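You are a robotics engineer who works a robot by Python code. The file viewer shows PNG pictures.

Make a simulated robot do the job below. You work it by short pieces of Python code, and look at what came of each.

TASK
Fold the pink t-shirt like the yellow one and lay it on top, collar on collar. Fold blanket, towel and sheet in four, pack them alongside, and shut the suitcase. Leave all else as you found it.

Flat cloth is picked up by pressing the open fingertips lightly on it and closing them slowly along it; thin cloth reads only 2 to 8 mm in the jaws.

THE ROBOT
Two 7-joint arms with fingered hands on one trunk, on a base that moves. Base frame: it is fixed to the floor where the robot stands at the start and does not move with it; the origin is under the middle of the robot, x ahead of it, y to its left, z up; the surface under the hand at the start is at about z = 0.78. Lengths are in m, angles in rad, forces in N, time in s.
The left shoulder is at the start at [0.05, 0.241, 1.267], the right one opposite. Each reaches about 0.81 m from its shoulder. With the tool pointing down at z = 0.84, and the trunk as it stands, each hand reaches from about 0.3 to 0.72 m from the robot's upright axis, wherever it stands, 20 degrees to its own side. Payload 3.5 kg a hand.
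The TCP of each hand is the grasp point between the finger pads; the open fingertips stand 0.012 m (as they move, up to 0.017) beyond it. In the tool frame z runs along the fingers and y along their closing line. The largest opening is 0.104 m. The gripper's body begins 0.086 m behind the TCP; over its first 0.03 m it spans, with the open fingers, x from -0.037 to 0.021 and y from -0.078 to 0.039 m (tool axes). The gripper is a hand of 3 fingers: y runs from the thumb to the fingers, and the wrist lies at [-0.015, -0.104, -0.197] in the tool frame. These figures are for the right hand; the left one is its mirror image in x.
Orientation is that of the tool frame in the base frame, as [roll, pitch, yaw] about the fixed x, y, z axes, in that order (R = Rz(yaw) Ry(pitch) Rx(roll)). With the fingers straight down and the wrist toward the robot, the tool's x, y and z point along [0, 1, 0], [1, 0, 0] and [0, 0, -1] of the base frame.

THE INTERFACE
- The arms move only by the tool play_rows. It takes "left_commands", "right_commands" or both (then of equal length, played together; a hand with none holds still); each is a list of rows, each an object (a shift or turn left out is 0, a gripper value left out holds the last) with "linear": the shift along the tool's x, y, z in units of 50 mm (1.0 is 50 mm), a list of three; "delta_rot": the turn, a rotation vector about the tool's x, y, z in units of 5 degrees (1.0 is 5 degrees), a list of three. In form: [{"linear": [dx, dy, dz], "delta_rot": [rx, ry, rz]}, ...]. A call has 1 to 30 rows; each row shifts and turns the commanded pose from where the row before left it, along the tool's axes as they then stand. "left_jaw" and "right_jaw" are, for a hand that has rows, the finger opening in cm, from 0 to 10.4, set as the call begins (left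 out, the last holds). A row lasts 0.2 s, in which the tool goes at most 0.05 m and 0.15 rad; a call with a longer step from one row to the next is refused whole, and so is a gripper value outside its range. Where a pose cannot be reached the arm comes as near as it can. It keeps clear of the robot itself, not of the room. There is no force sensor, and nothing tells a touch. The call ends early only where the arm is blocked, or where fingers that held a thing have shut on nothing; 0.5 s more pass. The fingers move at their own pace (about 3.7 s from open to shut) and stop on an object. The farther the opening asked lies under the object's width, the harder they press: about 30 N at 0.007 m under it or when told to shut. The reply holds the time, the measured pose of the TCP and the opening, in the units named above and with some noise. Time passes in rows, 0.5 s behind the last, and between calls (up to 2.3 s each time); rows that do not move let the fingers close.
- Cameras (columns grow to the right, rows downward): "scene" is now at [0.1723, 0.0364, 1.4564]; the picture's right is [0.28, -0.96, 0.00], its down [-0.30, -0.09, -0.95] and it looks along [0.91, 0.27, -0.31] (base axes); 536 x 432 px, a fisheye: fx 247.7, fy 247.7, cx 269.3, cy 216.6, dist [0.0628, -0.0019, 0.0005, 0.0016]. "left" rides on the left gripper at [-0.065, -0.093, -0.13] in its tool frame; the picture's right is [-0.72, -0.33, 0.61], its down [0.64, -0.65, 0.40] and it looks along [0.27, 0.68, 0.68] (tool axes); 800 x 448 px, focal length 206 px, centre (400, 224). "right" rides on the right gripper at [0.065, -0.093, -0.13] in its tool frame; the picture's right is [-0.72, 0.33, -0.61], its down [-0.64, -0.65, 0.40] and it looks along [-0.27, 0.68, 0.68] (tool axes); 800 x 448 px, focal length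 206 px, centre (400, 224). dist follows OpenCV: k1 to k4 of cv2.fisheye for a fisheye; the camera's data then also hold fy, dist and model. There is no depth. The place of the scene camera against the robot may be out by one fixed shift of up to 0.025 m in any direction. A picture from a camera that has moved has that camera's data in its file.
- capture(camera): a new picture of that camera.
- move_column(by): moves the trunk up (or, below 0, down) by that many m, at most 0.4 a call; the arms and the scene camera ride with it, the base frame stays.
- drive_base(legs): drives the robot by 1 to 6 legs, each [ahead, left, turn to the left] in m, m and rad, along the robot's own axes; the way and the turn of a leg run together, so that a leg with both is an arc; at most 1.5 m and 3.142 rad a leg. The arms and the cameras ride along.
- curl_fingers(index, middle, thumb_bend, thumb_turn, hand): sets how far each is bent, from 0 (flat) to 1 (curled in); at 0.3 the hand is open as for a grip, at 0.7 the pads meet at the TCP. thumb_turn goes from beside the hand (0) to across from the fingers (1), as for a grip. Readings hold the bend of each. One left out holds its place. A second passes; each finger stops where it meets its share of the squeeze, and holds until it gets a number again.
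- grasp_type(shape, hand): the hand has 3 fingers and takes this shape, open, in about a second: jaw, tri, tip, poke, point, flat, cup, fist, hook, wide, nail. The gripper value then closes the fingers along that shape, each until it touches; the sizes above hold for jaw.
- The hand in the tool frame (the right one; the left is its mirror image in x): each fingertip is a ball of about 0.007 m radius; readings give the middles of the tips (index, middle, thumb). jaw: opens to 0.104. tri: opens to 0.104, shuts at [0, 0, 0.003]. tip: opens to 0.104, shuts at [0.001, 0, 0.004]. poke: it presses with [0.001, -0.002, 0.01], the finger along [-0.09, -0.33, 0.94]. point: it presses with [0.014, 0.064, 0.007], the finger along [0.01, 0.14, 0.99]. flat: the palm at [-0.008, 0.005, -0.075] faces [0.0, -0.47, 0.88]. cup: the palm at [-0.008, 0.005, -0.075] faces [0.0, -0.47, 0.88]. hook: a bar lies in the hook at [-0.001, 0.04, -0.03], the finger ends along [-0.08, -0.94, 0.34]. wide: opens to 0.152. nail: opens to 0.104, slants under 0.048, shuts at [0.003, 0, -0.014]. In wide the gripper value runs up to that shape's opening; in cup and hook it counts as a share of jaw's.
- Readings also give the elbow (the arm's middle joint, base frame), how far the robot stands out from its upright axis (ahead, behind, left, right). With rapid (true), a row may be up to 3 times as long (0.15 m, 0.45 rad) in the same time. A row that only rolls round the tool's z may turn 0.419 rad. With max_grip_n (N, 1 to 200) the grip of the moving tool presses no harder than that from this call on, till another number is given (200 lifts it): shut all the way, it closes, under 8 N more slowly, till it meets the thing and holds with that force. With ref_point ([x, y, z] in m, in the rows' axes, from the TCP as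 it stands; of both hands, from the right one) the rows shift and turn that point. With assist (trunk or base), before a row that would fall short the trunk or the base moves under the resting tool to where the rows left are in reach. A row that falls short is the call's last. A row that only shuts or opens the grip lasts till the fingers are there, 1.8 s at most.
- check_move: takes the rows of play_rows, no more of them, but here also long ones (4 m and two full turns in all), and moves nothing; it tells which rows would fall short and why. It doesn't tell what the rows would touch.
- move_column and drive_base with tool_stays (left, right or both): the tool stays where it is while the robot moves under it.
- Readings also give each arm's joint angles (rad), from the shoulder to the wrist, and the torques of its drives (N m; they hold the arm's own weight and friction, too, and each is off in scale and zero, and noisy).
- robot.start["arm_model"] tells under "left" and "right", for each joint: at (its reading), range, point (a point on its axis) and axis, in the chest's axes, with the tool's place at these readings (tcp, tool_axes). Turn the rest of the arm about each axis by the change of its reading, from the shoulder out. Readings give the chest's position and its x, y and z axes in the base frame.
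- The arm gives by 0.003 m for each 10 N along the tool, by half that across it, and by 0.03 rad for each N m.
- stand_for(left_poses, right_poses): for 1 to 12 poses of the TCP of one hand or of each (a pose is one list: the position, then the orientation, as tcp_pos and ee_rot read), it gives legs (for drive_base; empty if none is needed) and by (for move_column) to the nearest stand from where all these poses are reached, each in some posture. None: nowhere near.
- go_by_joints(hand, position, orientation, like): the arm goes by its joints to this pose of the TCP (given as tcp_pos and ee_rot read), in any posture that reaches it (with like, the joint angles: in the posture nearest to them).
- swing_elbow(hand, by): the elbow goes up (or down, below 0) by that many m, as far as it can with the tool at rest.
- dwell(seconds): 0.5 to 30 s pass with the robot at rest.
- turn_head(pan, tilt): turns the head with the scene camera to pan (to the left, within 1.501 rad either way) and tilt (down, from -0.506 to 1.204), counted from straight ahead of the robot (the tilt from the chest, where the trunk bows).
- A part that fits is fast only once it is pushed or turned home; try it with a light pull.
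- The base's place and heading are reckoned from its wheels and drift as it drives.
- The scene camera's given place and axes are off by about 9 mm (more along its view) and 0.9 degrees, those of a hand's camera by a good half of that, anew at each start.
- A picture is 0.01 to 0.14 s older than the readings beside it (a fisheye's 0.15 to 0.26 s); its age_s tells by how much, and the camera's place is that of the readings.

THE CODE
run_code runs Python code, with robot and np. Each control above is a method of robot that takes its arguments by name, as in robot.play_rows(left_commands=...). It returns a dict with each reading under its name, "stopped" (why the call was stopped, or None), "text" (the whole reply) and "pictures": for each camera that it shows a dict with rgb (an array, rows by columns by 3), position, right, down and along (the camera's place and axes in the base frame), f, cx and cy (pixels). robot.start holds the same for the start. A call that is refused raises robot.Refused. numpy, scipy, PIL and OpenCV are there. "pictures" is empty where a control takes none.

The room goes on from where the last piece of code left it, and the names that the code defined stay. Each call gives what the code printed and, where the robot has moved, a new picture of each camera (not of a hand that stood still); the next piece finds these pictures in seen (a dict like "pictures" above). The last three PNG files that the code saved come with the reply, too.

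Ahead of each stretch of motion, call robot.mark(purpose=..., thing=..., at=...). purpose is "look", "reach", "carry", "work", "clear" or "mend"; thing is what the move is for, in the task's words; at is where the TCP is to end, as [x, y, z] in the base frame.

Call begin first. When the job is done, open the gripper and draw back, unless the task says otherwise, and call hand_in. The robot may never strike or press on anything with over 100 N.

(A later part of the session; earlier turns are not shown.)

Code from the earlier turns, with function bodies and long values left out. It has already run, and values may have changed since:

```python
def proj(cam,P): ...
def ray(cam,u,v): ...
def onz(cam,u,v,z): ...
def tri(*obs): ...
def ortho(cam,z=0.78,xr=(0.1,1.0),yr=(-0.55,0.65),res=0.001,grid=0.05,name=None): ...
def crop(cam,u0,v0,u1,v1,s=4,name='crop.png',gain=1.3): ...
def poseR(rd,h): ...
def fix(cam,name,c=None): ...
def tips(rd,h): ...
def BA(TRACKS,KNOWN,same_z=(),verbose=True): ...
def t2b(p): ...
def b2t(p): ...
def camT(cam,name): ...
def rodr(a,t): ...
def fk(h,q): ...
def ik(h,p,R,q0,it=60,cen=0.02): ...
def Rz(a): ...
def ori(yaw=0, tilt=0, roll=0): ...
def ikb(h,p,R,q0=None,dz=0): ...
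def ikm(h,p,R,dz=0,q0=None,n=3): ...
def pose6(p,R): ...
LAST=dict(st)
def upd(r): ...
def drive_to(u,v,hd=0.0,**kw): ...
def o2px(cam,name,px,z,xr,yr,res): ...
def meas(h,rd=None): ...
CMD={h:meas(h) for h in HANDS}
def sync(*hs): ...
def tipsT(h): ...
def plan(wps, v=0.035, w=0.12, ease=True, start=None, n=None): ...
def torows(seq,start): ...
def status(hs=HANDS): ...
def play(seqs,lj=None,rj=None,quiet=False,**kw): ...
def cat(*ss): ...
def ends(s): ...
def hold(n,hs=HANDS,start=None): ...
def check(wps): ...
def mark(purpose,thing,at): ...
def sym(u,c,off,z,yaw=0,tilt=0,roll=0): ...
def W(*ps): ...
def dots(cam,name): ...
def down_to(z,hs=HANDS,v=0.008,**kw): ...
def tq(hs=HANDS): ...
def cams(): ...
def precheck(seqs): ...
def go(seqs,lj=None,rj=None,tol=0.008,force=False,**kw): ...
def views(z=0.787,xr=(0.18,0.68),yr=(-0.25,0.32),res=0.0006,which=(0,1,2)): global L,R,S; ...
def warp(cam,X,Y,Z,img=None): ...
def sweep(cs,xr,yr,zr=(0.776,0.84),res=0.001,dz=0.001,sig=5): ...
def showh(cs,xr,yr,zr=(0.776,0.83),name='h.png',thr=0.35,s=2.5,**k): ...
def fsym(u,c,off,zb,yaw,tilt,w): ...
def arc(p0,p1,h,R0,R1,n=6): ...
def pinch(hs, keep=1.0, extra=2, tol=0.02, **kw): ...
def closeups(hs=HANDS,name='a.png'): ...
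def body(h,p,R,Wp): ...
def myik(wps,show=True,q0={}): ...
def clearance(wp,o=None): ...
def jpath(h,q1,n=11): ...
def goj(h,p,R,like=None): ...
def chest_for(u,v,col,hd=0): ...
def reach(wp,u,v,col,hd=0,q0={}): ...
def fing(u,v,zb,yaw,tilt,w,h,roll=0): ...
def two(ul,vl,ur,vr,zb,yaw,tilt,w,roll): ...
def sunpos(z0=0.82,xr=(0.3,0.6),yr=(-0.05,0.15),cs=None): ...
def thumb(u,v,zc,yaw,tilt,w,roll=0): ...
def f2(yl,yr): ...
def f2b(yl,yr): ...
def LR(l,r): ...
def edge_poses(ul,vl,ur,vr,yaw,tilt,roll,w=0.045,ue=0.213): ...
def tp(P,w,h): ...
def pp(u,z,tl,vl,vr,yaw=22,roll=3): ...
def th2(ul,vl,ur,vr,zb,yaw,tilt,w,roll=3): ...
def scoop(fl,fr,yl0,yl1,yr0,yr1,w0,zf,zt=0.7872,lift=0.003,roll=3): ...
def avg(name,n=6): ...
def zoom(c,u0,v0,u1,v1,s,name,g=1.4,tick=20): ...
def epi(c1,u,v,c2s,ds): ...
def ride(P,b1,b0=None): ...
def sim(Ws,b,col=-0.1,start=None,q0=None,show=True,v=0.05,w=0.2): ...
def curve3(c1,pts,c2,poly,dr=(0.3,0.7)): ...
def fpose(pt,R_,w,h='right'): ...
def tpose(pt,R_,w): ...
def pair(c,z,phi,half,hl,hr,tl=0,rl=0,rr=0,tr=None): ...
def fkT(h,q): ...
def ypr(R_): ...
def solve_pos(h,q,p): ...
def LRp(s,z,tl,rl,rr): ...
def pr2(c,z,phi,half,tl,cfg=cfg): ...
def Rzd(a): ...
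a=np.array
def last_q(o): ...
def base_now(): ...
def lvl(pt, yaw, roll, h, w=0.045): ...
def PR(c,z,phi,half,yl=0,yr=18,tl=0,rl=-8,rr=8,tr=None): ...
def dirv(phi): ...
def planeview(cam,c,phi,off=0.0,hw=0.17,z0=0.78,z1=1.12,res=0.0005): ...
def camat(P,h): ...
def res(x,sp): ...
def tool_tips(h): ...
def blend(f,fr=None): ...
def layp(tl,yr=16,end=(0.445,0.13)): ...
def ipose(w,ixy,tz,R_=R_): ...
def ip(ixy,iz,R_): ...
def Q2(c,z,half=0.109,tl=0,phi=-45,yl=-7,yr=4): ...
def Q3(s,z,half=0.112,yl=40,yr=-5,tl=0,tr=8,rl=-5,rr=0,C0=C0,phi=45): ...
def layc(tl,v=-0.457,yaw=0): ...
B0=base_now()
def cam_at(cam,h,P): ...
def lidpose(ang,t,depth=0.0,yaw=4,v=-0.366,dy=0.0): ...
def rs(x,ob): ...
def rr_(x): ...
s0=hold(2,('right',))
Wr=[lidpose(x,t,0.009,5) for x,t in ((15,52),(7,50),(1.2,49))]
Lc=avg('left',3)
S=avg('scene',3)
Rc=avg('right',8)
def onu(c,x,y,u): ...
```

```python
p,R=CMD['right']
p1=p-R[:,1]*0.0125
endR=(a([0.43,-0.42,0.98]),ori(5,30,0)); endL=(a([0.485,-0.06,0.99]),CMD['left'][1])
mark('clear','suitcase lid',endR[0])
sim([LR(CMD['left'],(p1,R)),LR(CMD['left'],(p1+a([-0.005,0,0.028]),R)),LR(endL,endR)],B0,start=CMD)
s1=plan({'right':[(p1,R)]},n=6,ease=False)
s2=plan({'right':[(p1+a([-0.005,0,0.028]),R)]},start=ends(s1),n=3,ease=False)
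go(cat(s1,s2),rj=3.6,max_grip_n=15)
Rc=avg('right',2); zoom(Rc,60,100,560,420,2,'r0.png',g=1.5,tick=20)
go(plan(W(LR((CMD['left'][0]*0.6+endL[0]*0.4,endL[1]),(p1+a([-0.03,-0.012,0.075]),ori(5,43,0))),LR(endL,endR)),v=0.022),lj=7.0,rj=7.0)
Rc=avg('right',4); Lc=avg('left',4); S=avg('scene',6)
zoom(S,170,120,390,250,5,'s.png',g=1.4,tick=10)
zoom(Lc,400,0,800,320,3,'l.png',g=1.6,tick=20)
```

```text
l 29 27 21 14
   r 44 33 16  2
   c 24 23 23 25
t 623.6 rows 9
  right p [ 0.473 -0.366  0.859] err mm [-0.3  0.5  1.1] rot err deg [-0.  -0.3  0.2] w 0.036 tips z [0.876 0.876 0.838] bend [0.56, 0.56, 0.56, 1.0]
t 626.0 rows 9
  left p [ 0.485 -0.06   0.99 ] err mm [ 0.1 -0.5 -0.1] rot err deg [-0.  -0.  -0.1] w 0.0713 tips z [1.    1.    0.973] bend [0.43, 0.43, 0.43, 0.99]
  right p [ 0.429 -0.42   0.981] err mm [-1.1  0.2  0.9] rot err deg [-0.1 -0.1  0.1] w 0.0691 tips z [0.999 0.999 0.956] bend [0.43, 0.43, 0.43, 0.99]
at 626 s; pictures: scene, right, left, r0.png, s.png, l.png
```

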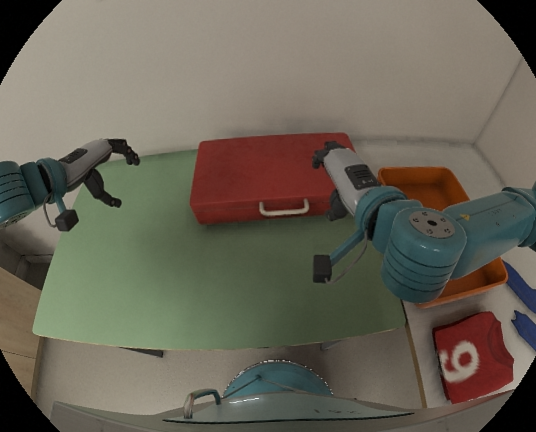

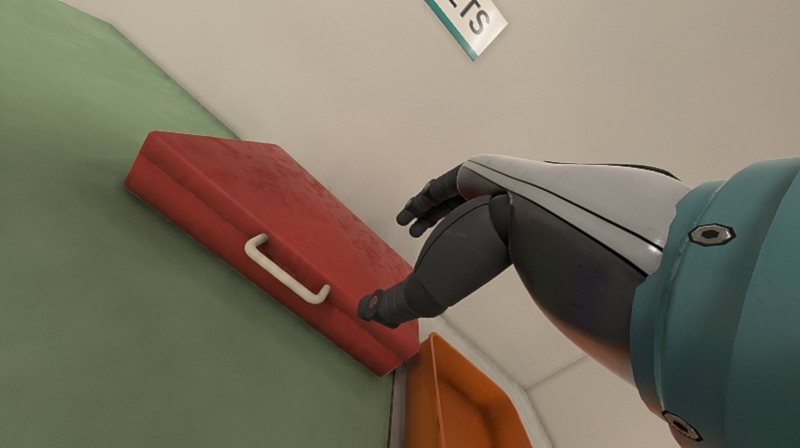

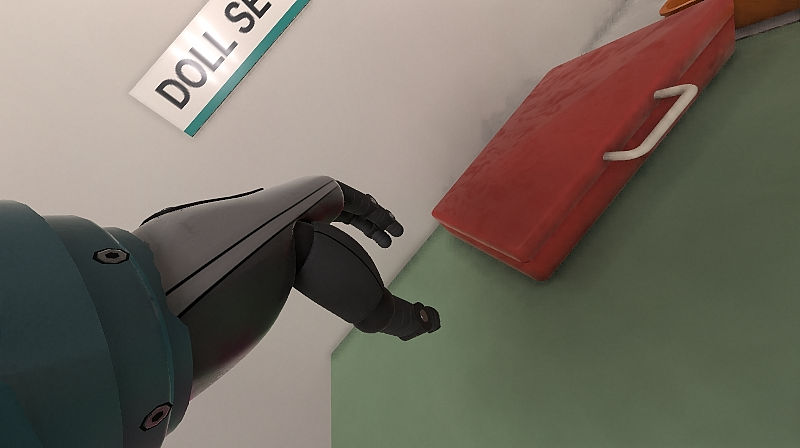

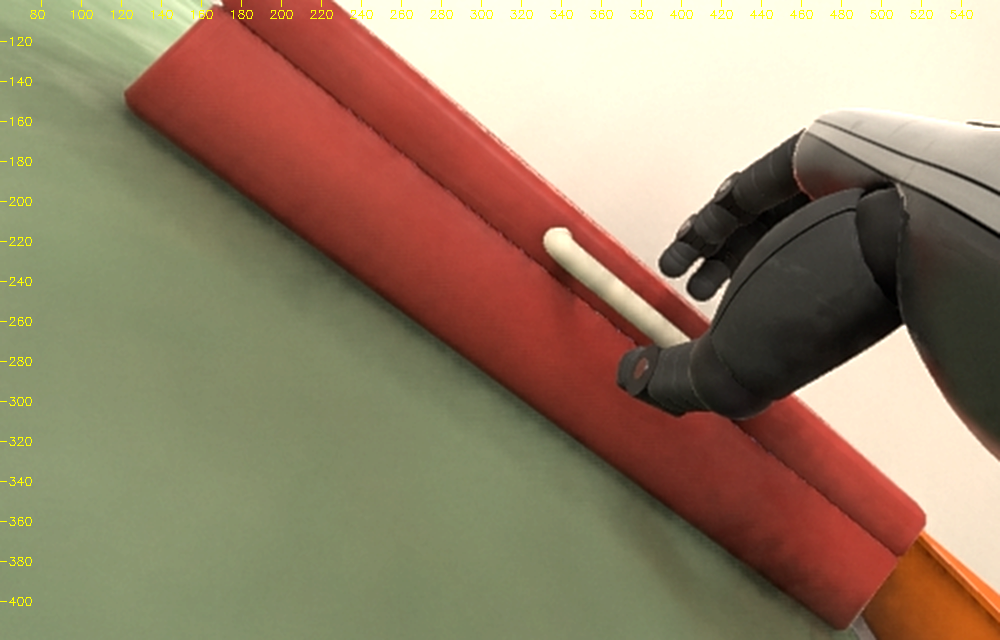

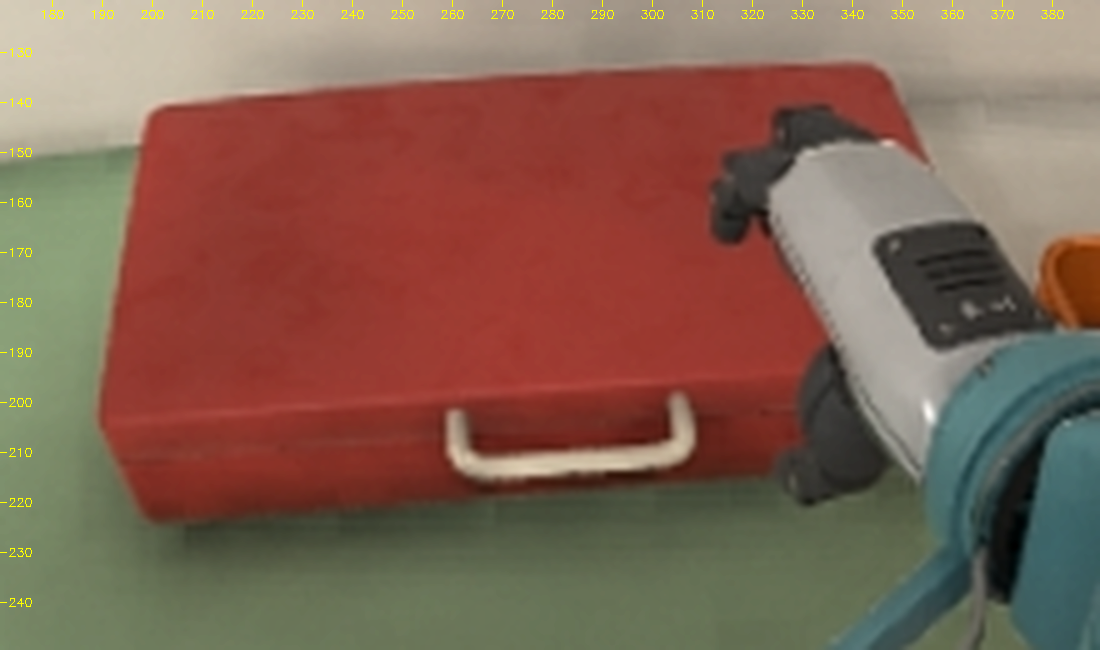

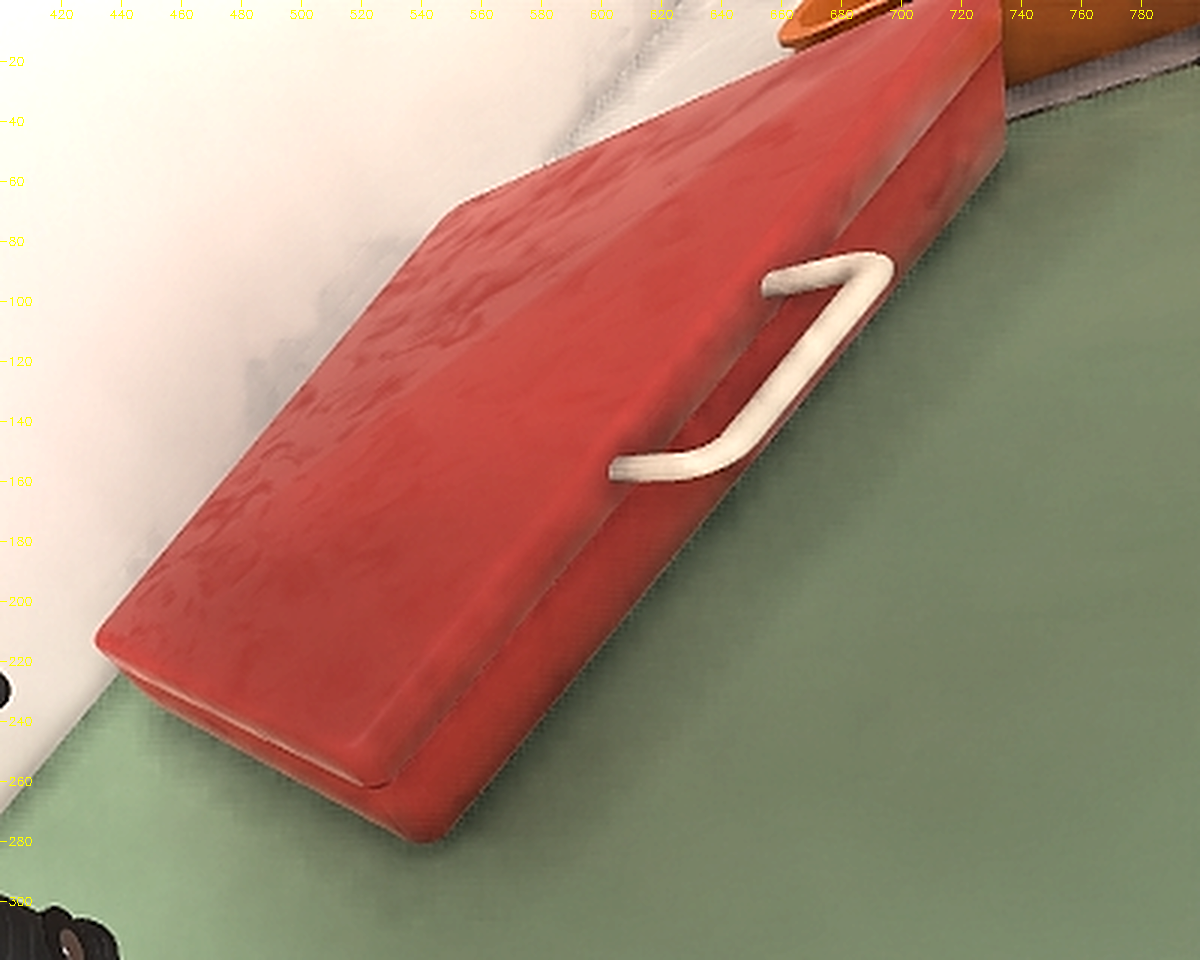

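Request:
hand_in()

```text
Handed in.
```

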